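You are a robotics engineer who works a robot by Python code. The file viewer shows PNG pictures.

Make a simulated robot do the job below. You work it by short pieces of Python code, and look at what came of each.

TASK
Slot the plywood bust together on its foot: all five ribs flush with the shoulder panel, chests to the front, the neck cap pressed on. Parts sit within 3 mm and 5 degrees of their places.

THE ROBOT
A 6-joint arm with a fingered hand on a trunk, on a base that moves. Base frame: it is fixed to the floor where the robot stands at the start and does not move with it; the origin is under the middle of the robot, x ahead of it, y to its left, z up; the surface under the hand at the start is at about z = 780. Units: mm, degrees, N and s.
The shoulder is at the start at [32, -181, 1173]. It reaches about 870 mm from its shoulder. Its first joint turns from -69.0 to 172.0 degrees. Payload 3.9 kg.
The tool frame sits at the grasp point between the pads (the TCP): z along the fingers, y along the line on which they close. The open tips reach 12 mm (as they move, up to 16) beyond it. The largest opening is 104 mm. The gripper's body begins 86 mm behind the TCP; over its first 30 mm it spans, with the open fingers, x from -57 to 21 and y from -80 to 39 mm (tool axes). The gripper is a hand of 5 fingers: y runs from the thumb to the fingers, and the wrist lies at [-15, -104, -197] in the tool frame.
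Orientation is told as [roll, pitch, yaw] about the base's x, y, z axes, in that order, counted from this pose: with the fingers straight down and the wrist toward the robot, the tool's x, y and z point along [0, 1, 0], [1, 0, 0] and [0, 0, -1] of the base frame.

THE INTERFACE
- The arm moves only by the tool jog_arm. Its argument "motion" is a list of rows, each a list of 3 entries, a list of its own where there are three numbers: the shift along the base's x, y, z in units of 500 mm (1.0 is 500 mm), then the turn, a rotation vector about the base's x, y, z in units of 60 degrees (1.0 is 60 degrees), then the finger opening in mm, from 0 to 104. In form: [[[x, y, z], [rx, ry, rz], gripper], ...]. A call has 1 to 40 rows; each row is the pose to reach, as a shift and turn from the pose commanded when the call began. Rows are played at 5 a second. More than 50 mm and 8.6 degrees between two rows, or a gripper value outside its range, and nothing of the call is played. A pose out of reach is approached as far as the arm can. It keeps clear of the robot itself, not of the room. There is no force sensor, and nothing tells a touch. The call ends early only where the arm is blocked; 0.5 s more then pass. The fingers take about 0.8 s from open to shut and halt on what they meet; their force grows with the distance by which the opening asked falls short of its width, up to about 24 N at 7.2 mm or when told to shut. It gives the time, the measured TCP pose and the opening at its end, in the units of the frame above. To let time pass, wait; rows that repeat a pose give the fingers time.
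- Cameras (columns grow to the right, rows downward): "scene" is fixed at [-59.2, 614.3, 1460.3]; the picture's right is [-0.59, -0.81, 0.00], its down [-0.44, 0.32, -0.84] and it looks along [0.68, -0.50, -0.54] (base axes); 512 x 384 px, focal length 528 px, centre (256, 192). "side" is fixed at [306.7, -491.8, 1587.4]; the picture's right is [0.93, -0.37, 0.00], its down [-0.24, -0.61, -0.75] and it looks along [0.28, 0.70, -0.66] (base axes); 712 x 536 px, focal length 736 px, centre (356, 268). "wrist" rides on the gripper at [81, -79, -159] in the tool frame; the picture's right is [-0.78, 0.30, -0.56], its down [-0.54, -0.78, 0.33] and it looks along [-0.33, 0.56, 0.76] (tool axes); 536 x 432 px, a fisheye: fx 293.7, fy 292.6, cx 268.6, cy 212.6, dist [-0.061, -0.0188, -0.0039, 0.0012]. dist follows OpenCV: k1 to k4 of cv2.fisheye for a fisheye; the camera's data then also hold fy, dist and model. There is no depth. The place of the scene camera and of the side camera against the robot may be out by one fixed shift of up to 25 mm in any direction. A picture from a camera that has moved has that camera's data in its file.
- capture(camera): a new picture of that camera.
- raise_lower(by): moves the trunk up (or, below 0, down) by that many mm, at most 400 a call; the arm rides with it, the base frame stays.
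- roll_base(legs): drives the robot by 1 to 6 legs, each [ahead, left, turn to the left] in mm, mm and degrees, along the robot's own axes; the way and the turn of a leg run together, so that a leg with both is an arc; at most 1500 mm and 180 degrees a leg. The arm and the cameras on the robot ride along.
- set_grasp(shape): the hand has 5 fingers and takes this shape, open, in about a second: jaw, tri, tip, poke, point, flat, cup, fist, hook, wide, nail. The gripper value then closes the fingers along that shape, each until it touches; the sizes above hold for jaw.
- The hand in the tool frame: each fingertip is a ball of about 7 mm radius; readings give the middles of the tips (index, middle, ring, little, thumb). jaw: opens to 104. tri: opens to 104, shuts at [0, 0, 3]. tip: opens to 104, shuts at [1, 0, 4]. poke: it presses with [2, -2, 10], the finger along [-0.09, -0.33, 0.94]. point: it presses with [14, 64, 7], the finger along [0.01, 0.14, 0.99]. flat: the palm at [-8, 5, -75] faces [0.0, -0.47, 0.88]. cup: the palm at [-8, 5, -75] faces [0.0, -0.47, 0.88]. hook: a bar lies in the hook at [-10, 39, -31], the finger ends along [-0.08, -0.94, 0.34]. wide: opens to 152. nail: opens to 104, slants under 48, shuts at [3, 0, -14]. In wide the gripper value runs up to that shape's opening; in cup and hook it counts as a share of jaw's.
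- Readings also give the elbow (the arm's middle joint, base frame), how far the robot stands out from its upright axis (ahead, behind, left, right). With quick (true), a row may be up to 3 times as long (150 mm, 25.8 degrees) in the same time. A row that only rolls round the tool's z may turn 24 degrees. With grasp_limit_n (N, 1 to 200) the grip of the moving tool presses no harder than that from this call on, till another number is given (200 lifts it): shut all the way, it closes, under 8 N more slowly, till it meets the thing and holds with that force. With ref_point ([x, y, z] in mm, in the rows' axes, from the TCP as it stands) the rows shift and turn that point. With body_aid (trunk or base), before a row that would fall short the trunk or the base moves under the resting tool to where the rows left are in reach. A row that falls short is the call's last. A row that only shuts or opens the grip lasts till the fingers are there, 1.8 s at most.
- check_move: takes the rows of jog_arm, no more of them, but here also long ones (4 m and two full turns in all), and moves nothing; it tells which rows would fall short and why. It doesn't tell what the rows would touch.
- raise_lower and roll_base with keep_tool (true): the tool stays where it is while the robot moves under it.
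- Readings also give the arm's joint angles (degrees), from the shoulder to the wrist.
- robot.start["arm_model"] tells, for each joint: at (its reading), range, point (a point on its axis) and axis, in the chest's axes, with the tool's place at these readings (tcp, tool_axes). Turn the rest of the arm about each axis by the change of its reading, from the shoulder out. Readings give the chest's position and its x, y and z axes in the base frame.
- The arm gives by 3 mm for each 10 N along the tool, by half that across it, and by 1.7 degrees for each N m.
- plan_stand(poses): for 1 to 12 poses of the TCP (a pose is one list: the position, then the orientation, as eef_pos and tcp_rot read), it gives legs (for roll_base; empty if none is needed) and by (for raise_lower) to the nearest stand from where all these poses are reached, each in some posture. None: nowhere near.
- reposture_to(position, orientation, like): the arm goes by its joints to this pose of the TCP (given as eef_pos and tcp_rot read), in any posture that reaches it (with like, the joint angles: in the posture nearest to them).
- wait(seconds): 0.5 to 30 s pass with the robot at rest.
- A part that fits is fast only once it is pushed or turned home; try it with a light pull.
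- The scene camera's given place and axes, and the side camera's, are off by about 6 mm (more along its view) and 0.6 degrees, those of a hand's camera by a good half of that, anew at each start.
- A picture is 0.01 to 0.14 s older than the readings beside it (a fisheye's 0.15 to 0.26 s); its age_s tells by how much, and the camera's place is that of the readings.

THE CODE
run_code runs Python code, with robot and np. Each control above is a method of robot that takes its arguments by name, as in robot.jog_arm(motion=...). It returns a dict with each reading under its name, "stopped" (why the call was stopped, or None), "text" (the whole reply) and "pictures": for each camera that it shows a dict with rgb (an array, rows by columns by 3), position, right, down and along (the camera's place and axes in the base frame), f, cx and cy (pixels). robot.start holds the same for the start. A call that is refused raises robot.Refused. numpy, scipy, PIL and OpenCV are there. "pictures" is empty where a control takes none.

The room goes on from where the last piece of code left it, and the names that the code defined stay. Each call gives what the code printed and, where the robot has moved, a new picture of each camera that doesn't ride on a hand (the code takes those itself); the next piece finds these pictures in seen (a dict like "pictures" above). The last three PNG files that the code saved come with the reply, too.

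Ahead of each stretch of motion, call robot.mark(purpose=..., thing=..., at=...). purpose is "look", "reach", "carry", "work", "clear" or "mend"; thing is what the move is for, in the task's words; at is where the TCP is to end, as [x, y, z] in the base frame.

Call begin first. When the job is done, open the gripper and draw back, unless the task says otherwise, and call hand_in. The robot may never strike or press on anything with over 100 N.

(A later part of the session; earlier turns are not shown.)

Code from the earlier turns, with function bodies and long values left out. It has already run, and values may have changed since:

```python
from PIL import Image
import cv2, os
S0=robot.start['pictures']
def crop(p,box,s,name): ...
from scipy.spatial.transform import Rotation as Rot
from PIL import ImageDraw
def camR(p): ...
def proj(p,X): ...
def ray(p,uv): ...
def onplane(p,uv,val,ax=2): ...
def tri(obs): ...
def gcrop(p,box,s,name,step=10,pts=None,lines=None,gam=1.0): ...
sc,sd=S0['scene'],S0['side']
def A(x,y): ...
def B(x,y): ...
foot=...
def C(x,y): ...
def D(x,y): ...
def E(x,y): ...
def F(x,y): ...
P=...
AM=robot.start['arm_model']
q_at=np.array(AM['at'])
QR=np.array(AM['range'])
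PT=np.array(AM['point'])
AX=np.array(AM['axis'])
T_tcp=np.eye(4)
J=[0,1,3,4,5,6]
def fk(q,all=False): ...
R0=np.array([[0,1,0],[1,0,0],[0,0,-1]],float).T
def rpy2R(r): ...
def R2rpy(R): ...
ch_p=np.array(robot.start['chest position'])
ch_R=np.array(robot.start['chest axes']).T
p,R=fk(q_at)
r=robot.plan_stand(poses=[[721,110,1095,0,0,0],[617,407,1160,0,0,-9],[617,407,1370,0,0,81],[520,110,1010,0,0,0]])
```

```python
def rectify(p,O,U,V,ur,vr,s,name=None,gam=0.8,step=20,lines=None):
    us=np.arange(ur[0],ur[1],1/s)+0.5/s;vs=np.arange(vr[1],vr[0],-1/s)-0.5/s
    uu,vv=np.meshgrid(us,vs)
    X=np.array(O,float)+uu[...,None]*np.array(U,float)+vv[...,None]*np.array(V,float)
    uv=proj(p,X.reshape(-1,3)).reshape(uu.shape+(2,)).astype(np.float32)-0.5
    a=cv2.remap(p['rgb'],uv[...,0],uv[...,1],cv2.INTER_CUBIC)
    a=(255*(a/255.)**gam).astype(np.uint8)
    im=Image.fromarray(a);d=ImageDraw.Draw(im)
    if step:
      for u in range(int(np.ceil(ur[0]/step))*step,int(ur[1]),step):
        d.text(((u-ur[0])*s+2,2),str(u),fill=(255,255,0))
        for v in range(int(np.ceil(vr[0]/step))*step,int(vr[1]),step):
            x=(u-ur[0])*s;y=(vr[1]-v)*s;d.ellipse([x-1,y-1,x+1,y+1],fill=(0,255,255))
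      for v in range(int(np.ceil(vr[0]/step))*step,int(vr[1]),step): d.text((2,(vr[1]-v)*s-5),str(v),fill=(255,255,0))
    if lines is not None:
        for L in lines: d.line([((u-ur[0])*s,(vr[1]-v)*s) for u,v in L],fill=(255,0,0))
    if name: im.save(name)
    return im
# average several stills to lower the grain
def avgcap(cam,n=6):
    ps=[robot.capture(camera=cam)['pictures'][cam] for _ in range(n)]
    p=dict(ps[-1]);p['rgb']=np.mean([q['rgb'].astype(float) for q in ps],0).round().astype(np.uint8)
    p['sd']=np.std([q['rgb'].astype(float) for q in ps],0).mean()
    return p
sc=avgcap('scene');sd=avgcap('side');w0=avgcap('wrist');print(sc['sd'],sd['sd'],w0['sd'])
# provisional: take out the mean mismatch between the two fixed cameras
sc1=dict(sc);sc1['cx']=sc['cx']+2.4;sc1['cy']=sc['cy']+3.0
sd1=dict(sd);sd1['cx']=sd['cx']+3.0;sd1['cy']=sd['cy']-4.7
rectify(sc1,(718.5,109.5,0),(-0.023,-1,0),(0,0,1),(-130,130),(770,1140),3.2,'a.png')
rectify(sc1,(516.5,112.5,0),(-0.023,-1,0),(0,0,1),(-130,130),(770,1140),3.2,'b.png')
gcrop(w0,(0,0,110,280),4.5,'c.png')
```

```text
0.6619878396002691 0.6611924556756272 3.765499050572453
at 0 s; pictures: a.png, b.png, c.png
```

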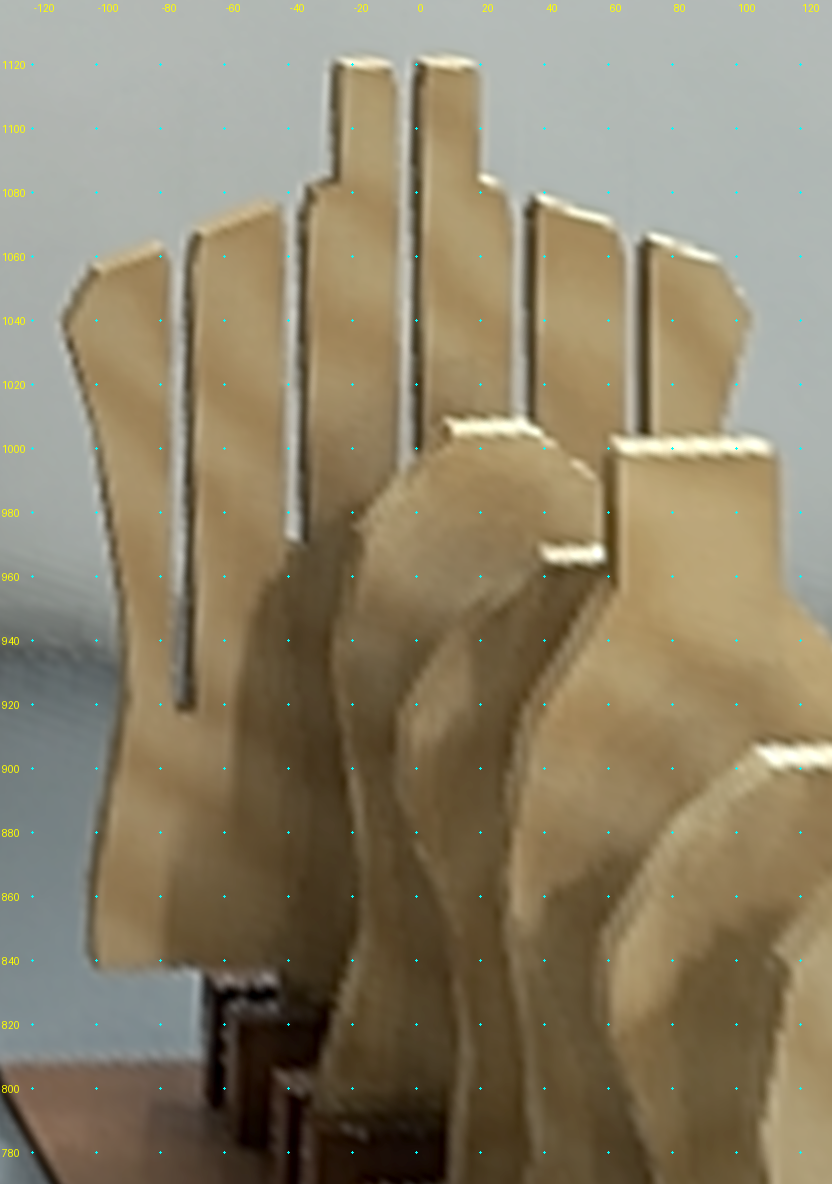

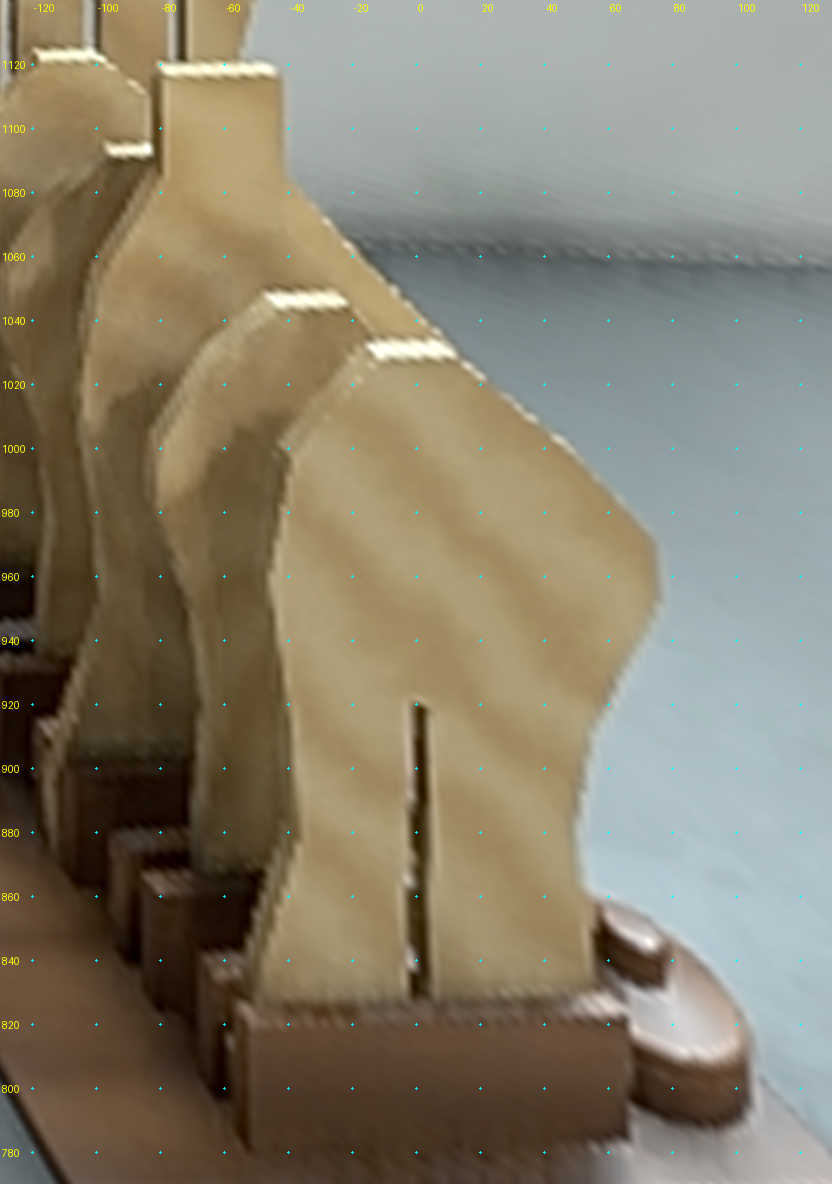

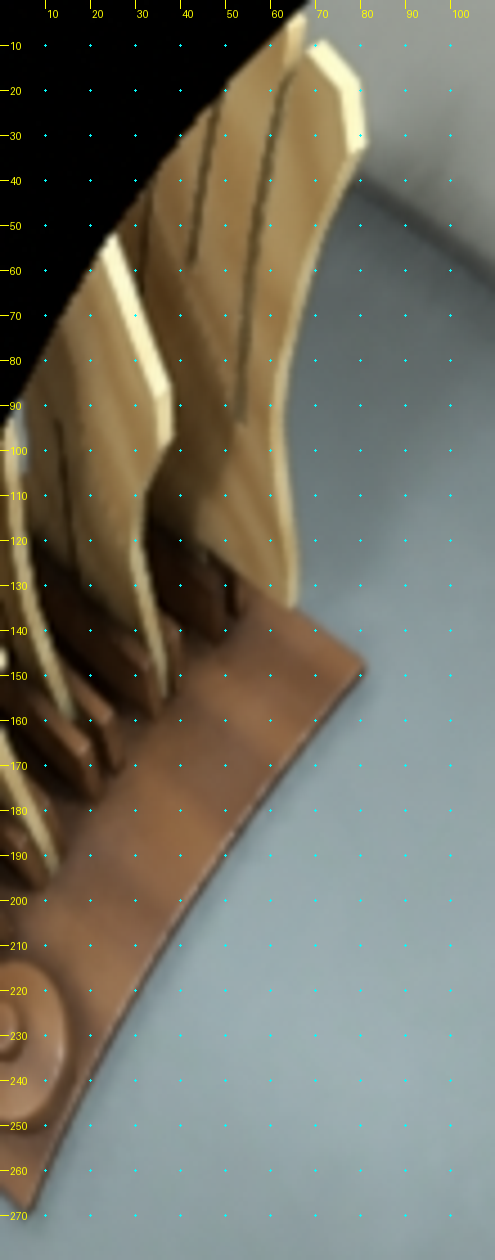

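```python
lo=QR[J,0];hi=QR[J,1]
def ik(p,R,q0,it=60):
    q=np.array(q0,float).copy()
    for i in range(it):
        pp,RR,pts,axs=fk(q,True)
        e=np.r_[p-pp,Rot.from_matrix(R@RR.T).as_rotvec()*200]
        if np.abs(e).max()<0.05: return q,True
        Jm=np.vstack([np.cross(axs,pp-pts).T,axs.T*200])
        dq=np.degrees(np.linalg.solve(Jm.T@Jm+25*np.eye(6),Jm.T@e))
        m=np.abs(dq).max()
        if m>25:dq*=25/m
        q[J]=np.clip(q[J]+dq,lo,hi)
    return q,False
def chest(st):
    x,y,hd,h=st;Rz=Rot.from_euler('z',hd,degrees=True).as_matrix()
    return np.array([x,y,0])+Rz@np.array([-7,0,1174.8+h]),Rz@Rot.from_euler('y',4.94,degrees=True).as_matrix()
def ikw(st,p,R,q0,it=60):
    cp,cR=chest(st) if len(st)==4 else st
    return ik(cR.T@(np.array(p)-cp),cR.T@R,q0,it)
def marg(q): return np.minimum(q[J]-lo,hi-q[J]).min()
seeds=[np.array([60,10,0,70,a,b,c],float) for a,b,c in [(0,-70,0),(0,-70,120),(0,-70,-120),(0,60,0),(90,-60,-90),(-90,-60,90),(90,-60,60),(-90,-60,-60)]]
def allik(st,p,R):
    out=[]
    for s in seeds:
        q,ok=ikw(st,p,R,s,30)
        if ok and not any(np.abs(q-o).max()<3 for o in out): out.append(q)
    return out
def graspR(u,t,sgn):
    u=np.array(u,float);w=np.array([0,0,1.]);n=np.cross(w,u)
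    z=-w*np.cos(np.radians(t))-u*np.sin(np.radians(t));y=sgn*n
    return np.array([np.cross(y,z),y,z]).T
uF=np.array([-np.cos(np.radians(-9)),-np.sin(np.radians(-9)),0]);FC=np.array([617,407,0.])
import time
t0=time.time()
for st in [(0,330,0,170)]:
  for t in (0,30,60,90):
    for sgn in (1,-1):
        print('t',t,'sgn',sgn)
        for nm,p,u in [('hi',FC+30*uF+[0,0,1330],uF),('lo',FC+30*uF+[0,0,1010],uF),('r1',[520,80,990],[0,-1,0]),('r5',[681,80,990],[0,-1,0]),('r2',[560,135,985],[0,1,0]),('r4',[641,135,985],[0,1,0])]:
            print('   ',nm,[q[J].round().astype(int).tolist() for q in allik(st,p,graspR(u,t,sgn))])
print(time.time()-t0)
```

```text
t 0 sgn 1
    hi []
    lo []
    r1 [[21, 5, 109, 5, -88, 2]]
    r5 [[48, 3, 64, 3, -71, -1]]
    r2 []
    r4 []
t 0 sgn -1
    hi [[90, -11, 41, -144, 108, 126]]
    lo [[54, -11, 49, -152, 87, 108]]
    r1 []
    r5 []
    r2 [[27, -6, 99, -5, -85, -1]]
    r4 [[40, -4, 78, -4, -76, 1]]
t 30 sgn 1
    hi []
    lo []
    r1 [[16, 28, 107, 49, -73, 21]]
    r5 [[50, 14, 58, 41, -69, 1]]
    r2 []
    r4 []
t 30 sgn -1
    hi [[72, -17, 80, -161, 108, 114]]
    lo []
    r1 []
    r5 []
    r2 [[26, -20, 89, -45, -71, -10]]
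    r4 [[40, -15, 67, -43, -67, -1]]
t 60 sgn 1
    hi []
    lo []
    r1 [[14, 37, 92, 91, -58, 12]]
    r5 []
    r2 []
    r4 []
t 60 sgn -1
    hi []
    lo [[15, -23, 91, -161, 47, 63]]
    r1 []
    r5 []
    r2 [[23, -23, 72, -83, -60, 3]]
    r4 [[40, -18, 47, -81, -61, 13]]
t 90 sgn 1
    hi []
    lo []
    r1 [[20, 34, 66, 125, -67, -5]]
    r5 []
    r2 []
    r4 []
t 90 sgn -1
    hi []
    lo []
    r1 []
    r5 []
    r2 [[25, -18, 51, -116, -66, 19]]
    r4 []
4.013306140899658
at 0 s; pictures: none, as the robot has not moved
```

```python
AXn=AX/np.maximum(np.linalg.norm(AX,axis=1,keepdims=True),1e-9)
def rodr(a,th):
    K=np.array([[0,-a[2],a[1]],[a[2],0,-a[0]],[-a[1],a[0],0]])
    return np.eye(3)+np.sin(th)[:,None,None]*K+(1-np.cos(th))[:,None,None]*(K@K)
def fkb(Q):
    n=len(Q);R=np.tile(np.eye(3),(n,1,1));t=np.zeros((n,3));pts=[];axs=[]
    for i,j in enumerate(J):
        pts.append(R@PT[j]+t);axs.append(R@AXn[j])
        Rj=rodr(AXn[j],np.radians(Q[:,i]-q_at[j]))
        t=t+np.einsum('nij,nj->ni',R,PT[j]-Rj@PT[j]);R=R@Rj
    return R@T_tcp[:3,3]+t,R@T_tcp[:3,:3],np.stack(pts,1),np.stack(axs,1)
def ikb(P,RR,Q0,it=30):
    Q=Q0.copy()
    for _ in range(it):
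        p,R,pts,axs=fkb(Q)
        e=np.c_[P-p,Rot.from_matrix(RR@R.transpose(0,2,1)).as_rotvec()*200]
        Jm=np.concatenate([np.cross(axs,p[:,None]-pts),axs*200],2).transpose(0,2,1)
        dq=np.degrees(np.linalg.solve(Jm.transpose(0,2,1)@Jm+50*np.eye(6),(Jm.transpose(0,2,1)@e[...,None]))[...,0])
        m=np.abs(dq).max(1,keepdims=True);dq*=np.minimum(1,25/np.maximum(m,1e-9))
        Q=np.clip(Q+dq,lo,hi)
    ok=np.abs(e).max(1)<0.5
    return Q,ok
stands=[(x,y,hd,170) for x in (0,50) for y in (150,250,350,450,550) for hd in (0,20,40,60)]
CP=np.array([chest(s)[0] for s in stands]);CR=np.array([chest(s)[1] for s in stands])
SD=np.array([s[J] for s in seeds]+[[60,10,70,150,80,-100],[60,10,70,-150,80,100]])
def best(p,R):
    n=len(stands);P=np.einsum('nji,nj->ni',CR,np.array(p)-CP);RR=CR.transpose(0,2,1)@R
    Q,ok=ikb(np.repeat(P,len(SD),0),np.repeat(RR,len(SD),0),np.tile(SD,(n,1)))
    mm=np.minimum(Q-lo,hi-Q);mm[:,2]-=15
    m=np.where(ok,mm.min(1),-99).reshape(n,-1)
    return m.max(1),Q.reshape(n,-1,6)[np.arange(n),m.argmax(1)]
t0=time.time();RES={}
for t in (-30,0,20,40,60,90):
    for sgn in (1,-1):
        for nm,p,u in [('hiL',FC+25*uF+[11,71,1290],uF),('hiC',FC+10*uF+[0,0,1385],uF),('lo',FC+25*uF+[11,71,1020],uF),('r1',[520,85,990],[0,-1,0]),('r5',[681,85,990],[0,-1,0]),('r2',[560,135,985],[0,1,0]),('r4',[641,135,985],[0,1,0])]:
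            RES[t,sgn,nm]=best(p,graspR(u,t,sgn))
print(time.time()-t0)
for i,s in enumerate(stands):
    a=[(t,sg,int(min(RES[t,sg,k][0][i] for k in ('hiL','lo','r1','r5'))),int(RES[t,sg,'hiC'][0][i])) for t in (-30,0,20,40,60,90) for sg in (1,-1)]
    b=[(t,sg,int(min(RES[t,sg,k][0][i] for k in ('hiL','lo','r2','r4')))) for t in (-30,0,20,40,60,90) for sg in (1,-1)]
    print(s,'odd',[x for x in a if x[2]>-20],'even',[x for x in b if x[2]>-20])
```

```text
11.527547121047974
(0, 150, 0, 170) odd [] even []
(0, 150, 20, 170) odd [] even []
(0, 150, 40, 170) odd [] even [(0, -1, 7), (20, -1, 12), (40, -1, 4)]
(0, 150, 60, 170) odd [] even [(40, -1, 0), (60, -1, 2), (90, -1, 6)]
(0, 250, 0, 170) odd [] even []
(0, 250, 20, 170) odd [] even [(0, -1, 13)]
(0, 250, 40, 170) odd [] even [(20, -1, 6), (40, -1, 9), (60, -1, 4)]
(0, 250, 60, 170) odd [] even [(60, -1, 4), (90, -1, 2)]
(0, 350, 0, 170) odd [] even [(0, -1, 7)]
(0, 350, 20, 170) odd [] even [(0, -1, 4), (20, -1, 5), (40, -1, 0)]
(0, 350, 40, 170) odd [] even [(40, -1, 10), (60, -1, 6), (90, -1, 0)]
(0, 350, 60, 170) odd [] even []
(0, 450, 0, 170) odd [] even [(0, -1, 6), (20, -1, 7), (40, -1, 3), (90, -1, 0)]
(0, 450, 20, 170) odd [] even [(20, -1, 3), (40, -1, 10), (60, -1, 11), (90, -1, 1)]
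(0, 450, 40, 170) odd [] even [(60, -1, 3), (90, -1, -8)]
(0, 450, 60, 170) odd [] even []
(0, 550, 0, 170) odd [] even [(0, -1, 0), (20, -1, 3), (40, -1, 12), (60, -1, 17), (90, -1, 14)]
(0, 550, 20, 170) odd [] even [(40, -1, 18), (60, -1, 11), (90, -1, 0)]
(0, 550, 40, 170) odd [] even []
(0, 550, 60, 170) odd [] even []
(50, 150, 0, 170) odd [] even []
(50, 150, 20, 170) odd [] even [(0, -1, 4)]
(50, 150, 40, 170) odd [] even [(0, -1, 0), (20, -1, 6)]
(50, 150, 60, 170) odd [] even [(60, -1, 0), (90, -1, 4)]
(50, 250, 0, 170) odd [] even []
(50, 250, 20, 170) odd [] even [(-30, -1, 3), (0, -1, 6)]
(50, 250, 40, 170) odd [] even [(20, -1, 0), (40, -1, 4)]
(50, 250, 60, 170) odd [] even [(60, -1, -3), (90, -1, -2)]
(50, 350, 0, 170) odd [] even [(0, -1, 5)]
(50, 350, 20, 170) odd [] even []
(50, 350, 40, 170) odd [(90, 1, 0, 5)] even [(40, -1, 2), (60, -1, -2)]
(50, 350, 60, 170) odd [] even []
(50, 450, 0, 170) odd [] even [(-30, -1, -2), (40, -1, 1)]
(50, 450, 20, 170) odd [] even [(40, -1, 4), (60, -1, 1)]
(50, 450, 40, 170) odd [] even [(60, -1, -6)]
(50, 450, 60, 170) odd [] even []
(50, 550, 0, 170) odd [] even [(40, -1, 6), (60, -1, 11), (90, -1, 3)]
(50, 550, 20, 170) odd [] even [(40, -1, 13), (60, -1, 1), (90, -1, -8)]
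(50, 550, 40, 170) odd [] even []
(50, 550, 60, 170) odd [] even []
at 0 s; pictures: none, as the robot has not moved
```

```python
stands=[(x,y,hd,h) for x in (30,) for y in (250,330,410,490,560) for hd in (0,15,30,45,60) for h in (170,60)]
CP=np.array([chest(s)[0] for s in stands]);CR=np.array([chest(s)[1] for s in stands])
vF=np.array([0.156,0.988,0])
t0=time.time();RES={}
TS=(-40,-20,0,20,40,60,80,100)
for t in TS:
    for sgn in (1,-1):
        for nm,p,u in [('hiL',FC+25*uF+36*vF+[0,0,1280],uF),('hiR',FC+25*uF-36*vF+[0,0,1280],uF),('hiC',FC+10*uF+[0,0,1350],uF),('lo',FC+25*uF+[0,0,1020],uF),('r1',[520,85,990],[0,-1,0]),('r3',[600,85,1020],[0,-1,0]),('r5',[681,85,990],[0,-1,0])]:
            RES[t,sgn,nm]=best(p,graspR(u,t,sgn))
print(time.time()-t0)
for sg in (1,-1):
  for t in TS:
    rows=[]
    for i in range(0,len(stands),2):
        m={k:int(max(RES[t,sg,k][0][i],RES[t,sg,k][0][i+1])) for k in ('hiL','hiR','hiC','lo','r1','r3','r5')}
        n=sum(v>-20 for v in m.values())
        rows.append((n,stands[i][1:3],list(m.values())))
    rows.sort(key=lambda r:-r[0]);print(sg,t,rows[:3])
```

```text
19.198062896728516
1 -40 [(3, (250, 15), [-99, -99, -99, -99, 6, 13, 18]), (3, (250, 30), [-99, -99, -99, -99, 11, 20, 30]), (3, (250, 45), [-99, -99, -99, -99, 0, 7, 19])]
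1 -20 [(3, (250, 15), [-99, -99, -99, -99, 10, 21, 25]), (3, (250, 30), [-99, -99, -99, -99, 0, 10, 28]), (3, (330, 0), [-99, -99, -99, -99, 12, 14, 17])]
1 0 [(4, (560, 0), [-99, -99, -99, 2, 30, 39, 35]), (3, (250, 0), [-99, -99, -99, -99, 8, 11, 15]), (3, (250, 15), [-99, -99, -99, -99, 2, 16, 34])]
1 20 [(4, (560, 0), [-99, -99, -99, 5, 42, 40, 11]), (3, (250, 0), [-99, -99, -99, -99, 11, 24, 24]), (3, (250, 15), [-99, -99, -99, -99, 0, 13, 36])]
1 40 [(5, (490, 15), [-99, 2, 0, 6, -99, 37, 43]), (5, (560, 15), [3, 0, -99, 12, 36, 36, -99]), (3, (250, 0), [-99, -99, -99, -99, 13, 28, 32])]
1 60 [(6, (490, 30), [9, 9, 9, 14, -99, 26, 15]), (6, (560, 15), [2, 10, 8, 11, 18, 22, -99]), (4, (250, 45), [2, 5, 5, 9, -99, -99, -99])]
1 80 [(7, (410, 45), [17, 8, 16, 17, 1, 10, 8]), (6, (410, 30), [-99, 1, 2, 4, 17, 36, 20]), (5, (250, 45), [4, 6, 8, 6, -99, -99, 31])]
1 100 [(7, (250, 45), [6, 9, 9, 12, 16, 23, 25]), (7, (250, 60), [18, 18, 21, 14, 3, 4, 30]), (7, (330, 45), [12, 17, 16, 13, 17, 25, 22])]
-1 -40 [(5, (250, 60), [33, 17, 26, 41, -99, 16, -99]), (5, (330, 45), [17, 31, 18, 19, 11, -99, -99]), (5, (410, 45), [30, 25, 22, 27, 5, -99, -99])]
-1 -20 [(5, (250, 60), [18, 3, 6, 29, -99, -99, 2]), (4, (250, 45), [1, 1, -99, 27, -99, 20, -99]), (4, (410, 45), [23, 26, 19, 40, -99, -99, -99])]
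-1 0 [(5, (250, 45), [2, 4, 7, 27, -99, 16, -99]), (5, (490, 30), [21, 37, 20, 38, 4, -99, -99]), (5, (560, 30), [34, 30, 30, 46, 0, -99, -99])]
-1 20 [(5, (250, 45), [3, 7, 4, 25, -99, 24, -99]), (5, (410, 30), [4, 13, 10, 26, 7, -99, -99]), (4, (250, 15), [3, 0, 3, 1, -99, -99, -99])]
-1 40 [(5, (250, 30), [0, 3, 0, 3, 11, -99, -99]), (5, (250, 45), [5, 8, 0, 9, -99, 17, -99]), (5, (330, 30), [5, 10, 0, 12, 4, -99, -99])]
-1 60 [(5, (330, 45), [3, 1, 1, 3, 10, -99, -99]), (4, (250, 45), [6, 0, 5, 11, -99, -99, -99]), (4, (250, 60), [2, 0, 1, 5, -99, -99, -99])]
-1 80 [(5, (250, 45), [2, -6, 6, 15, 5, -99, -99]), (4, (250, 60), [-5, -99, 0, 17, 2, -99, -99]), (4, (330, 45), [-6, -10, 0, 16, -99, -99, -99])]
-1 100 [(4, (250, 45), [-5, -9, 0, 30, -99, -99, -99]), (4, (250, 60), [-3, -13, -9, 31, -99, -99, -99]), (4, (410, 15), [1, -5, 2, 20, -99, -99, -99])]
at 0 s; pictures: none, as the robot has not moved
```

```python
stands=[(x,y,hd,h) for x in (0,) for y in (220,270,320,370) for hd in (35,45,55) for h in (170,100)]
CP=np.array([chest(s)[0] for s in stands]);CR=np.array([chest(s)[1] for s in stands])
def fam(poses):
    ms=np.array([best(p,R)[0] for p,R in poses]);return ms
t0=time.time();OUT={}
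for t in (75,90,105):
    OUT['odd',t]=fam([(FC+55*uF+36*vF+[0,0,1255],graspR(uF,t,1)),(FC+50*uF+[0,0,1300],graspR(uF,t,1)),(FC+55*uF+36*vF+[0,0,995],graspR(uF,t,1)),(FC+55*uF-36*vF+[0,0,995],graspR(uF,t,1))]+[([x,57,965],graspR([0,-1,0],t,1)) for x in (520,681)])
for t in (15,30,45,60):
    OUT['even',t]=fam([(FC+30*uF+s*72*vF+[0,0,z],graspR(uF,t,-1)) for s in (1,-1) for z in (1260,1015)]+[([x,140,980],graspR([0,1,0],t,-1)) for x in (560,641)])
for t in (-30,0,30):
    OUT['panel',t]=fam([([721,110,1100],graspR([0,-1,0],t,1)),([721,110,1160],graspR([0,-1,0],t,1)),(FC+[0,0,1150],graspR(-vF,t,1)),(FC+[0,0,1085],graspR(-vF,t,1))])
for yw in (0,30,60):
    OUT['cap',yw]=fam([([530,25,815],rpy2R([0,0,yw])),(FC+[0,0,1150],rpy2R([0,0,yw+20])),(FC+[0,0,1110],rpy2R([0,0,yw+20]))])
print(time.time()-t0)
print(list(OUT))
for i,s in enumerate(stands):
    print(s,[int(OUT[k][:,i].min()) for k in OUT])
```

```text
6.837385177612305
[('odd', 75), ('odd', 90), ('odd', 105), ('even', 15), ('even', 30), ('even', 45), ('even', 60), ('panel', -30), ('panel', 0), ('panel', 30), ('cap', 0), ('cap', 30), ('cap', 60)]
(0, 220, 35, 170) [-99, -99, -99, 4, 7, 0, -99, 6, 9, 16, 13, 10, 16]
(0, 220, 35, 100) [-99, -99, -99, -99, -99, 0, -99, 6, 6, 11, 6, -99, -99]
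(0, 220, 45, 170) [-99, 3, -99, 4, 6, 6, -2, 6, -99, -99, 7, 8, 19]
(0, 220, 45, 100) [-99, -99, 3, -99, 0, 5, 0, 1, -99, -99, -99, -99, -99]
(0, 220, 55, 170) [-99, 8, -99, -99, -99, -99, -99, -99, -99, -99, -99, -99, -99]
(0, 220, 55, 100) [-99, -99, 1, -99, -99, -6, -99, -99, -99, -99, -99, -99, -99]
(0, 270, 35, 170) [-99, -99, -99, 7, 5, 5, -99, 9, 9, -99, 9, 7, 15]
(0, 270, 35, 100) [-99, -99, -99, 1, 4, 5, -99, 5, 2, -99, -99, -99, -99]
(0, 270, 45, 170) [-99, -99, -99, -99, 8, 4, -4, 3, -99, -99, 3, -99, 12]
(0, 270, 45, 100) [-99, -99, -4, -99, -99, -2, -4, -99, -99, -99, -99, -99, -99]
(0, 270, 55, 170) [-99, -99, -99, -99, -99, -99, -99, -99, -99, -99, -99, -99, -99]
(0, 270, 55, 100) [-99, -99, 0, -99, -99, -99, -99, -99, -99, -99, -99, -99, -99]
(0, 320, 35, 170) [-99, -99, -99, 5, 8, 7, -1, 8, 5, -99, 5, 6, 16]
(0, 320, 35, 100) [-99, -99, -99, -99, 2, 4, 0, 3, -99, -99, -99, -99, -99]
(0, 320, 45, 170) [-99, -99, -99, -99, -99, -99, -99, -99, -99, -99, -99, -99, 11]
(0, 320, 45, 100) [-99, -99, -99, -99, -99, -99, -99, -99, -99, -99, -99, -99, -99]
(0, 320, 55, 170) [-99, -99, -99, -99, -99, -99, -99, -99, -99, -99, -99, -99, -99]
(0, 320, 55, 100) [-99, -99, -99, -99, -99, -99, -99, -99, -99, -99, -99, -99, -99]
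(0, 370, 35, 170) [-99, -99, -99, -99, 9, -99, -99, 6, -99, -99, 3, 10, 17]
(0, 370, 35, 100) [-99, -99, -99, -99, -99, -3, -99, 1, -99, -99, -99, -99, -99]
(0, 370, 45, 170) [-99, -99, -99, -99, -99, -99, -99, -99, -99, -99, -99, -99, 15]
(0, 370, 45, 100) [-99, -99, -99, -99, -99, -99, -99, -99, -99, -99, -99, -99, -99]
(0, 370, 55, 170) [-99, -99, -99, -99, -99, -99, -99, -99, -99, -99, -99, -99, -99]
(0, 370, 55, 100) [-99, -99, -99, -99, -99, -99, -99, -99, -99, -99, -99, -99, -99]
at 0 s; pictures: none, as the robot has not moved
```

```python
stands=[(x,y,hd,h) for x in (0,-50,-100) for y in (140,200,260,320) for hd in (25,35,45,55) for h in (170,)]
CP=np.array([chest(s)[0] for s in stands]);CR=np.array([chest(s)[1] for s in stands])
def fam(poses):
    r=[best(p,R) for p,R in poses];return np.array([a[0] for a in r]),np.array([a[1] for a in r])
t0=time.time();OUT={}
for t in (75,90,100):
    OUT['odd',t]=fam([(FC+55*uF+36*vF+[0,0,1255],graspR(uF,t,1)),(FC+50*uF+[0,0,1300],graspR(uF,t,1)),(FC+55*uF+36*vF+[0,0,995],graspR(uF,t,1)),(FC+55*uF-36*vF+[0,0,995],graspR(uF,t,1))]+[([x,57,965],graspR([0,-1,0],t,1)) for x in (520,681)])
for t in (15,30,45,60):
    OUT['even',t]=fam([(FC+30*uF+s*72*vF+[0,0,z],graspR(uF,t,-1)) for s in (1,-1) for z in (1260,1015)]+[([x,140,980],graspR([0,1,0],t,-1)) for x in (560,641)])
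for t in (-30,0,30):
    OUT['panel',t]=fam([([721,110,1100],graspR([0,-1,0],t,1)),([721,110,1160],graspR([0,-1,0],t,1)),(FC+[0,0,1150],graspR(-vF,t,1)),(FC+[0,0,1085],graspR(-vF,t,1))])
for yw in (0,30,60):
    OUT['cap',yw]=fam([([530,25,815],rpy2R([0,0,yw])),(FC+[0,0,1150],rpy2R([0,0,yw+20])),(FC+[0,0,1110],rpy2R([0,0,yw+20]))])
print(list(OUT))
for i,s in enumerate(stands):
    print(s,[int(OUT[k][0][:,i].min()) for k in OUT], OUT['odd',90][0][:,i].astype(int))
i=stands.index((0,200,45,170))
for k in [('odd',90),('even',30),('panel',0),('panel',-30),('cap',30)]: print(k,OUT[k][1][:,i].round())
```

```text
[('odd', 75), ('odd', 90), ('odd', 100), ('even', 15), ('even', 30), ('even', 45), ('even', 60), ('panel', -30), ('panel', 0), ('panel', 30), ('cap', 0), ('cap', 30), ('cap', 60)]
(0, 140, 25, 170) [-99, -99, -99, -99, -99, -99, -99, -99, 4, -99, -99, 3, 12] [-99 -99 -99 -99  32  27]
(0, 140, 35, 170) [-99, -99, -99, 4, 1, -99, -99, 9, 10, 7, 7, 14, 18] [-99 -99 -99 -99  39  19]
(0, 140, 45, 170) [-99, -99, -99, 5, 7, 6, 1, 9, 12, -99, 15, 13, 20] [-99   2 -99   5  24  30]
(0, 140, 55, 170) [-99, -99, -99, 4, 5, 6, 0, 4, -99, -99, 8, 7, -99] [  6  10 -99   9  11  39]
(0, 200, 25, 170) [-99, -99, -99, 1, -99, -99, -99, 2, 9, 1, 0, 8, 17] [-99 -99 -99 -99  35   8]
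(0, 200, 35, 170) [-99, -99, -99, 3, 5, -99, -99, 5, 7, 14, 12, 12, 17] [-99 -99 -99   2  34   7]
(0, 200, 45, 170) [-99, -99, -99, 6, 8, 8, 0, 6, -99, -99, 9, 9, 19] [  3   3 -99   9  20  15]
(0, 200, 55, 170) [-99, 8, -99, -99, 5, 0, -12, -99, -99, -99, 2, -99, -99] [11 14  8 12  8 22]
(0, 260, 25, 170) [-99, -99, -99, 2, -99, -99, -99, -99, 7, 8, 6, 11, 15] [-99 -99 -99 -99  36 -99]
(0, 260, 35, 170) [-99, -99, -99, 8, 6, 4, -99, 8, 10, -99, 10, 7, 15] [-99 -99   0   5  32 -99]
(0, 260, 45, 170) [-99, -99, -99, -99, 9, 5, -3, 4, -99, -99, 4, -99, 13] [  5   6  10   9  18 -99]
(0, 260, 55, 170) [-99, -99, -99, -99, -99, -99, -99, -99, -99, -99, -99, -99, -99] [ 14  16  12  14   8 -99]
(0, 320, 25, 170) [-99, -99, -99, 3, 5, -99, -99, 2, 7, 17, 11, 11, 12] [-99 -99 -99   2  35 -99]
(0, 320, 35, 170) [-99, -99, -99, 5, 8, 7, -1, 8, 5, -99, 5, 6, 16] [-99 -99   6   8  34 -99]
(0, 320, 45, 170) [-99, -99, -99, -99, -99, -99, -99, -99, -99, -99, -99, -99, 11] [  8  11  10  14  19 -99]
(0, 320, 55, 170) [-99, -99, -99, -99, -99, -99, -99, -99, -99, -99, -99, -99, -99] [ 15  15  13  13  14 -99]
(-50, 140, 25, 170) [-99, -99, -99, -99, -99, -99, -99, -99, 9, 2, 2, 8, 4] [-99 -99 -99 -99  28 -99]
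(-50, 140, 35, 170) [-99, -99, -99, 10, 7, 2, -99, -99, 10, 13, 12, 18, 22] [-99 -99 -99 -99  44 -99]
(-50, 140, 45, 170) [-99, -99, -99, 10, 13, 12, 9, 10, 18, 26, 21, 20, 25] [  3   3 -99 -99  31  -2]
(-50, 140, 55, 170) [-99, -99, -99, 12, 9, 10, 9, 11, -99, -99, 14, 16, 19] [ 11  14 -99  11  18  -5]
(-50, 200, 25, 170) [-99, -99, -99, 6, 1, -99, -99, -99, 11, 7, 6, 12, 18] [-99 -99 -99 -99  30 -99]
(-50, 200, 35, 170) [-99, -99, -99, 8, 11, 6, 0, 12, 13, 19, 17, 19, 23] [-99 -99 -99   4  44 -99]
(-50, 200, 45, 170) [-99, -99, -99, 11, 14, 16, 8, 13, 12, -99, 15, 15, 22] [  4   9 -99  12  27 -99]
(-50, 200, 55, 170) [-99, -99, -99, -99, 12, 8, 0, 6, -99, -99, 9, -99, 2] [ 15  17   5  13  15 -99]
(-50, 260, 25, 170) [-99, -99, -99, 7, 5, -99, -99, 7, 6, 13, 11, 18, 22] [-99 -99 -99  -4  30 -99]
(-50, 260, 35, 170) [-99, -99, -99, 8, 12, 11, 6, 13, 15, 22, 15, 14, 19] [  1   2 -99   9  42 -99]
(-50, 260, 45, 170) [-99, -99, -99, -99, 14, 15, 5, 9, -99, -99, 10, -99, 21] [  9  13  12  15  27 -99]
(-50, 260, 55, 170) [-99, -99, -99, -99, -99, -99, -99, -99, -99, -99, -99, -99, 5] [ 17  17  14  14  17 -99]
(-50, 320, 25, 170) [-99, -99, -99, 6, 11, 5, -99, 7, 12, 22, 17, 16, 17] [-99 -99 -99   6  18 -99]
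(-50, 320, 35, 170) [-99, -99, -99, 11, 14, 15, 8, 13, 10, 20, 11, 12, 17] [  4   5   8  10  26 -99]
(-50, 320, 45, 170) [-99, -99, -99, -99, -99, -99, -99, 6, -99, -99, 9, -99, 23] [ 15  18  16  20  29 -99]
(-50, 320, 55, 170) [-99, -99, -99, -99, -99, -99, -99, -99, -99, -99, -99, -99, 11] [ 15  14  14  13  23 -99]
(-100, 140, 25, 170) [-99, -99, -99, -99, -99, -99, -99, -99, -99, 7, -6, -99, -99] [-99 -99 -99 -99  26 -99]
(-100, 140, 35, 170) [-99, -99, -99, -99, 12, 8, 4, -99, 8, 18, 16, 22, -99] [-99 -99 -99 -99  35 -99]
(-100, 140, 45, 170) [-99, -99, -99, 15, 18, 18, 15, -99, 24, 31, 28, 28, 26] [-99   9 -99 -99  43 -99]
(-100, 140, 55, 170) [-99, -99, -99, 17, 15, 15, 12, -99, 18, -99, 22, 24, 24] [ 12  15 -99 -99  28 -99]
(-100, 200, 25, 170) [-99, -99, -99, -99, 6, 1, -99, -99, 7, 12, 10, 16, -99] [-99 -99 -99 -99  26 -99]
(-100, 200, 35, 170) [-99, -99, -99, 13, 16, 12, 7, -99, 17, 24, 21, 27, 22] [  1   1 -99 -99  35 -99]
(-100, 200, 45, 170) [-99, -99, -99, 14, 20, 22, 13, 14, 19, 28, 22, 22, 22] [ 10  12 -99  16  41 -99]
(-100, 200, 55, 170) [-99, -99, -99, -99, 16, 14, 9, 15, -99, -99, 17, 3, 26] [ 15  17 -99  16  25 -99]
(-100, 260, 25, 170) [-99, -99, -99, 12, 10, 5, 1, -99, 11, 18, 15, 21, 10] [-99 -99 -99 -99  12 -99]
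(-100, 260, 35, 170) [-99, -99, -99, 12, 18, 17, 13, 9, 21, 29, 23, 21, 19] [  2   7 -99  11  23 -99]
(-100, 260, 45, 170) [-99, -99, -99, 16, 15, 21, 16, 17, 14, 26, 17, 19, 23] [ 13  16 -99  20  30 -99]
(-100, 260, 55, 170) [-99, -99, -99, -99, -99, -99, -99, 10, -99, -99, 8, -99, 27] [ 16  17  16  16  28 -99]
(-100, 320, 25, 170) [-99, -99, -99, 11, 16, 11, 6, 8, 16, 13, 21, 22, 18] [-99   1 -99   6 -99 -99]
(-100, 320, 35, 170) [-99, -99, -99, 12, 14, 22, 18, 19, 17, 26, 19, 18, 21] [  7  11  11  15 -99 -99]
(-100, 320, 45, 170) [-99, -99, -99, -99, 21, -99, -99, 13, 10, 24, 16, 21, 22] [ 19  22  20  24 -99 -99]
(-100, 320, 55, 170) [-99, -99, -99, -99, -99, -99, -99, -99, -99, -99, 0, 4, 12] [ 16  15  17  15 -99 -99]
('odd', 90) [[  49.  -20.   58. -107. -101.  167.]
 [  47.  -19.   71. -109.  -97.  156.]
 [  54.  -16.    2.  -90. -106.  172.]
 [  32.  -13.   38.  -98. -101. -156.]
 [ -46.   63.   70. -137.  -64.  -66.]
 [  -0.   45.   33.   -2.   67.  136.]]
('even', 30) [[  61.   -4.   96.   -3. -106.  -45.]
 [  33.   -4.   93.   -2.  -75.  -46.]
 [  50.   46.  110. -131.  103.  150.]
 [  14.   43.  108. -142.   66.  147.]
 [   5.   20.  113.  -26. -102.   28.]
 [  14.   26.   98.  -19.  -96.   29.]]
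('panel', 0) [[  -5.   85.  106.   49.  -66.   70.]
 [   6.   85.  107.   54.  -76.   64.]
 [  51.   -3.   87.  -33. -107.   38.]
 [  44.   -3.   86.  -32. -100.   42.]]
('panel', -30) [[  31.   38.   91.   -8. -101.   20.]
 [  38.   39.   92.   -8. -108.   14.]
 [  61.   -7.   58.  -54. -108.   29.]
 [  56.   -7.   56.  -52. -103.   35.]]
('cap', 30) [[ -47.   59.   95.  -13.  -14.   84.]
 [  47.   14.  101.   18. -105.   -0.]
 [  42.   14.  100.   17. -100.   -1.]]
at 0 s; pictures: none, as the robot has not moved
```

```python
SD=np.array([[a0,b0,70,a,b,c] for a0,b0 in ((40,0),(0,50)) for a in (-120,0,120) for b in (-70,70) for c in (-120,0,120)],float)
def sols(st,p,R):
    cp,cR=chest(st) if len(st)==4 else st
    n=len(SD);Q,ok=ikb(np.tile(cR.T@(np.array(p)-cp),(n,1)),np.tile(cR.T@R,(n,1,1)),SD,40)
    out=[]
    for q in Q[ok]:
        if not any(np.abs(q-o).max()<3 for o in out): out.append(q)
    return [o.round().astype(int).tolist() for o in out]
for st in [(-20,220,50,170)]:
  for t in (60,75,90,105):
    print(st,t)
    for nm,p,u in [('hiL',FC+55*uF+36*vF+[0,0,1255],uF),('hiC',FC+50*uF+[0,0,1300],uF),('loL',FC+55*uF+36*vF+[0,0,995],uF),('loR',FC+55*uF-36*vF+[0,0,995],uF),('r1',[520,57,965],[0,-1,0]),('r3',[601,60,985],[0,-1,0]),('r5',[681,57,965],[0,-1,0])]:
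        print('   ',nm,sols(st,p,graspR(u,t,1)))
```

```text
(-20, 220, 50, 170) 60
    hiL [[57, -12, 67, -84, -114, 138], [54, -12, 93, 85, 114, -68]]
    hiC [[58, -10, 76, -86, -114, 127], [56, -11, 101, 82, 113, -78]]
    loL [[39, -8, 70, 104, 107, -28]]
    loR [[28, -9, 66, -74, -102, 166], [26, -4, 91, 105, 107, -37]]
    r1 []
    r3 []
    r5 [[-39, 80, 52, -150, -45, -52], [-47, 73, 70, 47, 39, 102]]
(-20, 220, 50, 170) 75
    hiL [[51, -13, 68, -94, -106, 149], [48, -16, 93, 78, 103, -55]]
    hiC [[51, -11, 78, -95, -105, 138], [49, -15, 103, 77, 101, -65]]
    loL [[42, -11, 33, -82, -101, -167], [38, -10, 62, 93, 103, -13]]
    loR [[24, -7, 85, 93, 100, -22]]
    r1 []
    r3 [[-62, 81, 61, -118, -65, -67]]
    r5 [[-19, 55, 44, 11, 55, 129]]
(-20, 220, 50, 170) 90
    hiL [[46, -12, 66, -102, -100, 162], [44, -17, 91, 69, 94, -40]]
    hiC [[45, -10, 78, -103, -97, 151], [43, -16, 102, 70, 91, -50]]
    loL [[51, -9, 5, -87, -104, -141], [43, -10, 45, 84, 103, 7]]
    loR [[28, -7, 47, -93, -100, -160], [25, -8, 74, 82, 98, -5]]
    r1 [[-50, 62, 62, -133, -72, -63], [-53, 54, 82, 46, 63, 99]]
    r3 [[-37, 65, 51, -141, -68, -51], [-41, 56, 69, 41, 60, 112]]
    r5 []
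(-20, 220, 50, 170) 105
    hiL [[41, -16, 85, 61, 91, -24]]
    hiC [[41, -7, 75, -110, -94, 166], [39, -15, 98, 62, 85, -33]]
    loL []
    loR [[34, -4, 27, -98, -106, -139], [30, -7, 57, 73, 102, 15]]
    r1 [[-35, 52, 51, -142, -81, -50], [-37, 42, 67, 33, 73, 116]]
    r3 [[-21, 56, 38, -150, -79, -38], [-24, 45, 52, 27, 72, 128]]
    r5 []
at 0 s; pictures: none, as the robot has not moved
```

```python
LOG=[]
def state(r):
    return dict(p=np.array(r['eef_pos']),rpy=np.array(r['tcp_rot']),R=rpy2R(r['tcp_rot']),q=np.array(r['joint angles']),gap=r['finger_gap'],tips=np.array(r['fingertips']),
        ch=(np.array(r['chest position']),np.array(r['chest axes']).T),base=r['robot x, y, heading'],t=r['time'])
def snap(r,tag,n=4):
    s=state(r);s['tag']=tag
    s['scene']=avgcap('scene',2);s['side']=avgcap('side',2);s['wrist']=avgcap('wrist',n)
    LOG.append(s);return s
s=state(robot.start);s.update(tag='start',scene=sc,side=sd,wrist=w0);LOG.append(s)
robot.mark(purpose='reach',thing='shoulder panel',at=[721,110,1100])
r=robot.raise_lower(by=170)
print(r['text'])
s=snap(r,'raised')
crop(s['wrist'],(0,0,536,432),2,'c.png')
for s in LOG:
    w=s['wrist'];print((w['position']-s['p'])@s['R'],np.round(camR(w)@s['R'],4).tolist())
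```

```text
time: 2.7
eef_pos: [601.8, -269.8, 1233.8]
tcp_rot: [0.0, 0.0, 0.1]
finger_gap: 103.4
shape: jaw
fingertips: [[6.1, 57.8, 2.8], [-11.1, 58.9, 3.9], [-28.0, 58.9, -0.6], [-43.3, 56.6, -20.1], [0.1, -58.2, 2.2]]
joint angles: [58.0, 6.1, 0.0, 88.8, 6.0, -109.6, -0.2]
elbow: [303.8, -217.5, 1195.1]
trunk travel left (down, up): [-450.0, 8.0]
robot x, y, heading: [1.7, -2.5, 0.2]
stands out: [679.0, 285.0, 284.0, 333.0]
chest position: [-26.9, -3.4, 1344.7]
chest axes: [[1.0, 0.0, -0.0023], [0.0, 1.0, 0.0023], [0.0023, -0.0023, 1.0]]
[  80.1  -77.  -157.9] [[-0.777, 0.2946, -0.5562], [-0.5337, -0.7768, 0.3342], [-0.3336, 0.5565, 0.7609]]
[  79.6  -77.2 -159.4] [[-0.7765, 0.292, -0.5583], [-0.5323, -0.7781, 0.3333], [-0.3371, 0.556, 0.7597]]
at 3 s; pictures: scene, side, c.png
```

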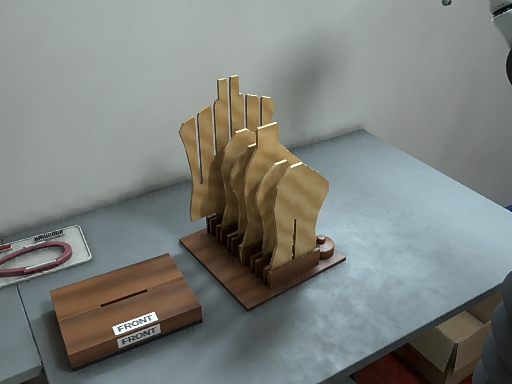

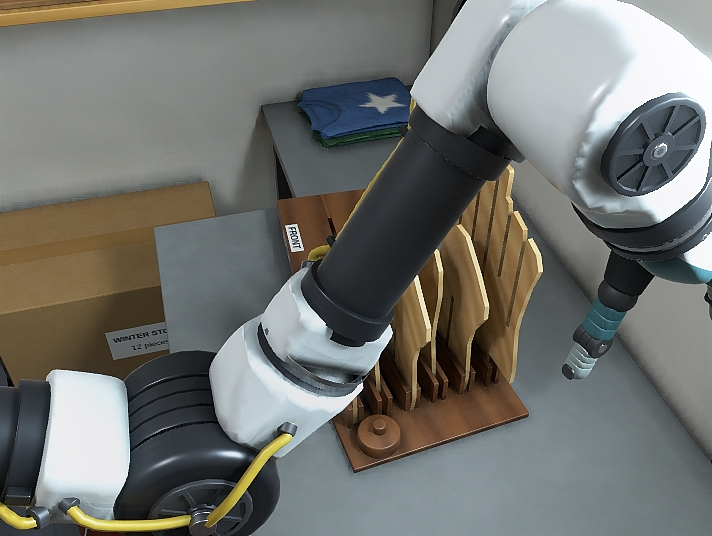

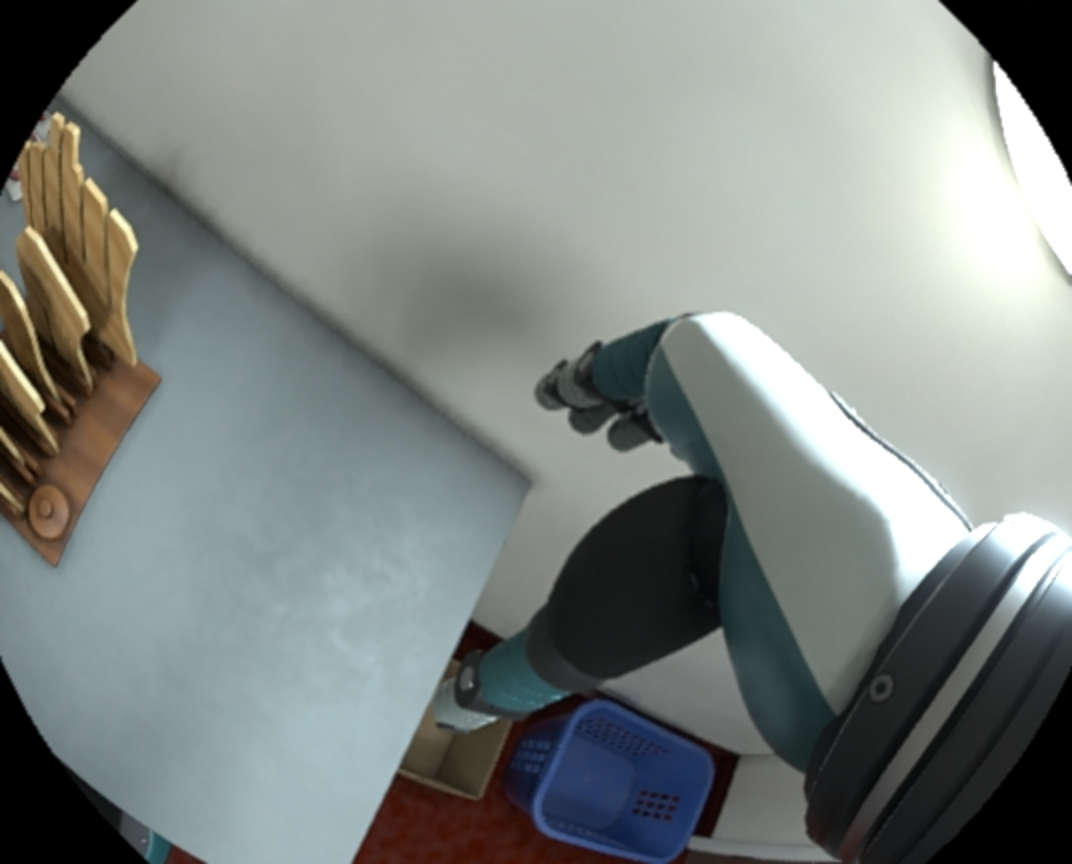

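```python
def chest(st):
    x,y,hd,h=st;Rz=Rot.from_euler('z',hd,degrees=True).as_matrix()
    return np.array([x,y,0])+Rz@np.array([-28.6+(170-h)*0.127,0,1174.8+h]),Rz@Rot.from_euler('y',(170-h)*0.029,degrees=True).as_matrix()
def famseed(stands,poses):
    CP=np.array([chest(s)[0] for s in stands]);CR=np.array([chest(s)[1] for s in stands]);M=[];QQ=[]
    for p,R,q0 in poses:
        P=np.einsum('nji,nj->ni',CR,np.array(p)-CP);RR=CR.transpose(0,2,1)@R
        Q,ok=ikb(P,RR,np.tile(np.array(q0,float),(len(stands),1)),40)
        mm=np.minimum(Q-lo,hi-Q);mm[:,2]=(mm[:,2]-15)/1.5
        M.append(np.where(ok,mm.min(1),-99));QQ.append(Q)
    return np.array(M),np.array(QQ)
stands=[(x,y,hd,h) for x in (30,0,-30,-60,-90) for y in range(120,400,30) for hd in range(25,75,5) for h in (170,)]
def oddposes(t,br):
    a=[48,-16,93,78,103,-55] if br>0 else [51,-13,68,-94,-106,149]
    b=[38,-10,62,93,103,-13] if br>0 else [35,-11,50,-82,-101,165]
    c=[-45,54,75,40,63,105] if br>0 else [-45,62,62,-133,-72,-63]
    return [(FC+55*uF+36*vF+[0,0,1250],graspR(uF,t,1),a),(FC+50*uF+[0,0,1295],graspR(uF,t,1),a),(FC+55*uF+36*vF+[0,0,995],graspR(uF,t,1),b),(FC+55*uF-36*vF+[0,0,995],graspR(uF,t,1),b)]+[([x,57,965],graspR([0,-1,0],t,1),c) for x in (520,601,681)]
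for t in (50,60,70,80,90,100):
    M,Q=famseed(stands,oddposes(t,1));m=M.min(0);o=np.argsort(-m)[:4]
    print('odd',t,[(stands[i],int(m[i])) for i in o],M[:,o[0]].round())
def evenposes(t):
    return [(FC+30*uF+s*72*vF+[0,0,z],graspR(uF,t,-1),[50,10,90,-3,-90,-45]) for s in (1,-1) for z in (1255,1015)]+[([x,140,980],graspR([0,1,0],t,-1),[10,20,100,-20,-95,28]) for x in (560,641)]
def panelposes(t):
    return [([721,110,z],graspR([0,-1,0],t,1),[20,40,90,0,-90,30]) for z in (1100,1165)]+[(FC+[0,0,z],graspR(-vF,t,1),[50,0,80,-30,-100,38]) for z in (1150,1080)]
stands=[(x,y,hd,h) for x in (0,-30,-60,-90,-120) for y in range(120,400,30) for hd in range(15,60,5) for h in (170,)]
for t in (20,35,50):
  for tp in (-15,0):
    M,Q=famseed(stands,evenposes(t)+panelposes(tp));m=M.min(0);o=np.argsort(-m)[:4]
    print('even',t,tp,[(stands[i][:3],int(m[i])) for i in o],M[:,o[0]].round())
```

```text
odd 50 [((30, 120, 25, 170), -99), ((30, 120, 30, 170), -99), ((30, 120, 35, 170), -99), ((30, 120, 40, 170), -99)] [-99. -99. -99. -99. -99.  15. -99.]
odd 60 [((30, 120, 25, 170), -99), ((30, 120, 30, 170), -99), ((30, 120, 35, 170), -99), ((30, 120, 40, 170), -99)] [-99. -99. -99. -99.   8. -99.   4.]
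odd 70 [((30, 120, 25, 170), -99), ((30, 120, 30, 170), -99), ((30, 120, 35, 170), -99), ((30, 120, 40, 170), -99)] [-99. -99. -99. -99.  17.  11.  15.]
odd 80 [((-30, 210, 50, 170), 0), ((0, 240, 45, 170), 0), ((-90, 330, 35, 170), -99), ((-90, 330, 40, 170), -99)] [ 9. 10.  5. 15.  0. 24.  2.]
odd 90 [((0, 210, 55, 170), 2), ((-90, 330, 35, 170), -99), ((-90, 330, 40, 170), -99), ((-90, 330, 45, 170), -99)] [10. 11.  9. 12.  3. 18.  9.]
odd 100 [((30, 210, 60, 170), 3), ((30, 210, 65, 170), 2), ((-90, 330, 35, 170), -99), ((-90, 330, 40, 170), -99)] [12. 13.  3.  7.  5. 17. 11.]
even 20 -15 [((-120, 210, 55), 17), ((-120, 270, 50), 16), ((-120, 300, 45), 14), ((-90, 240, 50), 14)] [20. 32. 17. 23. 18. 34. 29. 30. 19. 18.]
even 20 0 [((-120, 210, 55), 17), ((-120, 270, 50), 16), ((-120, 300, 45), 14), ((-90, 240, 50), 14)] [20. 32. 17. 23. 18. 34. 33. 34. 19. 26.]
even 35 -15 [((-120, 300, 40), 16), ((-120, 270, 45), 15), ((-120, 330, 40), 15), ((-120, 240, 50), 14)] [23. 33. 17. 21. 30. 28. 16. 17. 20. 19.]
even 35 0 [((-120, 150, 55), 18), ((-120, 180, 50), 17), ((-120, 240, 45), 16), ((-120, 210, 50), 16)] [32. 28. 18. 24. 20. 28. 31. 31. 21. 19.]
even 50 -15 [((-120, 270, 40), 12), ((-90, 300, 30), 12), ((-120, 240, 45), 12), ((-90, 270, 35), 11)] [26. 26. 13. 21. 31. 17. 16. 16. 14. 13.]
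even 50 0 [((-90, 150, 45), 16), ((-120, 210, 45), 14), ((-120, 180, 50), 14), ((-120, 150, 55), 14)] [18. 19. 17. 24. 25. 16. 31. 28. 18. 16.]
at 3 s; pictures: none, as the robot has not moved
```

```python
stands=[(x,y,hd,h) for x in (20,-10,-40,-70) for y in range(150,400,30) for hd in range(30,70,5) for h in (170,110,50)]
def ribposes(x,v,zhi,zlo,zp,t,br):
    a=[48,-16,93,78,103,-55] if br>0 else [51,-13,68,-94,-106,149]
    b=[38,-10,62,93,103,-13] if br>0 else [35,-11,50,-82,-101,165]
    c=[-45,54,75,40,63,105] if br>0 else [-45,62,62,-133,-72,-63]
    return [(FC+55*uF+v*vF+[0,0,zhi],graspR(uF,t,1),a),(FC+55*uF+v*vF+[0,0,zlo],graspR(uF,t,1),b),([x,57,zp],graspR([0,-1,0],t,1),c)]
for nm,x,v,zhi,zlo,zp in [('r3',601,0,1295,1010,980),('r1L',520,36,1250,995,965),('r5R',681,-36,1250,995,965)]:
  for t in (60,75,90,100):
    M,Q=famseed(stands,ribposes(x,v,zhi,zlo,zp,t,1));m=M.min(0);o=np.argsort(-m)[:4]
    print(nm,t,[(stands[i],int(m[i])) for i in o],Q[:,o[0]].round().astype(int).tolist())
```

```text
r3 60 [((-40, 360, 35, 170), 9), ((-70, 330, 35, 170), 8), ((-70, 300, 35, 170), 8), ((-70, 360, 30, 110), 7)] [[46, -14, 109, 91, 105, -84], [22, -9, 92, 105, 95, -43], [-13, 59, 39, -19, 58, 137]]
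r3 75 [((-70, 270, 45, 170), 14), ((-70, 330, 40, 110), 13), ((-40, 270, 50, 170), 12), ((-40, 240, 50, 170), 12)] [[46, -8, 97, 87, 100, -62], [31, -5, 69, 97, 96, -19], [-20, 56, 43, 3, 57, 132]]
r3 90 [((-70, 240, 50, 110), 16), ((-70, 270, 50, 110), 16), ((-40, 270, 50, 170), 15), ((-70, 210, 50, 110), 14)] [[49, -6, 97, 79, 93, -55], [33, -4, 71, 85, 97, -13], [-44, 65, 64, 46, 62, 119]]
r3 100 [((-70, 240, 50, 110), 16), ((-70, 270, 50, 110), 16), ((-70, 240, 55, 110), 15), ((-70, 300, 45, 50), 14)] [[46, -6, 96, 74, 87, -44], [35, -4, 62, 78, 98, 0], [-29, 56, 53, 32, 67, 131]]
r1L 60 [((-70, 360, 35, 170), 10), ((-70, 390, 35, 170), 9), ((-40, 390, 35, 170), 9), ((-70, 330, 35, 170), 8)] [[47, -12, 96, 97, 105, -71], [31, -8, 74, 106, 94, -35], [-39, 65, 60, 10, 48, 121]]
r1L 75 [((-70, 330, 45, 170), 15), ((-70, 300, 45, 170), 15), ((-70, 360, 40, 170), 14), ((-70, 360, 45, 170), 14)] [[40, -5, 100, 92, 100, -59], [29, -2, 71, 99, 95, -18], [-46, 59, 57, 28, 62, 116]]
r1L 90 [((-70, 300, 50, 170), 18), ((-40, 300, 50, 170), 15), ((-70, 300, 55, 170), 15), ((-70, 270, 55, 170), 15)] [[36, -2, 96, 84, 94, -43], [33, -1, 54, 90, 97, 3], [-37, 49, 46, 26, 74, 124]]
r1L 100 [((-70, 300, 50, 110), 17), ((-70, 330, 45, 110), 16), ((-70, 330, 50, 110), 15), ((-40, 300, 50, 170), 14)] [[40, -3, 99, 77, 88, -41], [32, -2, 64, 80, 96, 1], [-49, 56, 62, 44, 77, 121]]
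r5R 60 [((-40, 270, 40, 110), 7), ((-40, 300, 40, 110), 7), ((-10, 270, 45, 170), 6), ((-10, 240, 45, 170), 6)] [[51, -15, 106, 86, 107, -83], [27, -10, 95, 100, 101, -47], [-7, 63, 44, -24, 49, 147]]
r5R 75 [((-40, 210, 50, 110), 12), ((-40, 240, 50, 110), 12), ((-70, 210, 50, 110), 11), ((-40, 180, 50, 170), 11)] [[47, -10, 104, 81, 101, -67], [28, -6, 86, 93, 101, -29], [-33, 66, 58, 28, 47, 124]]
r5R 90 [((-70, 210, 50, 50), 16), ((-70, 210, 55, 50), 14), ((-70, 180, 55, 50), 14), ((-40, 210, 55, 110), 14)] [[51, -7, 101, 78, 92, -59], [32, -5, 84, 83, 96, -23], [-16, 62, 45, 19, 59, 140]]
r5R 100 [((-70, 180, 55, 50), 15), ((-40, 180, 55, 50), 15), ((-70, 150, 55, 50), 14), ((-70, 180, 50, 50), 13)] [[49, -2, 98, 74, 90, -48], [34, -1, 75, 78, 99, -11], [-22, 61, 48, 34, 62, 135]]
at 3 s; pictures: none, as the robot has not moved
```

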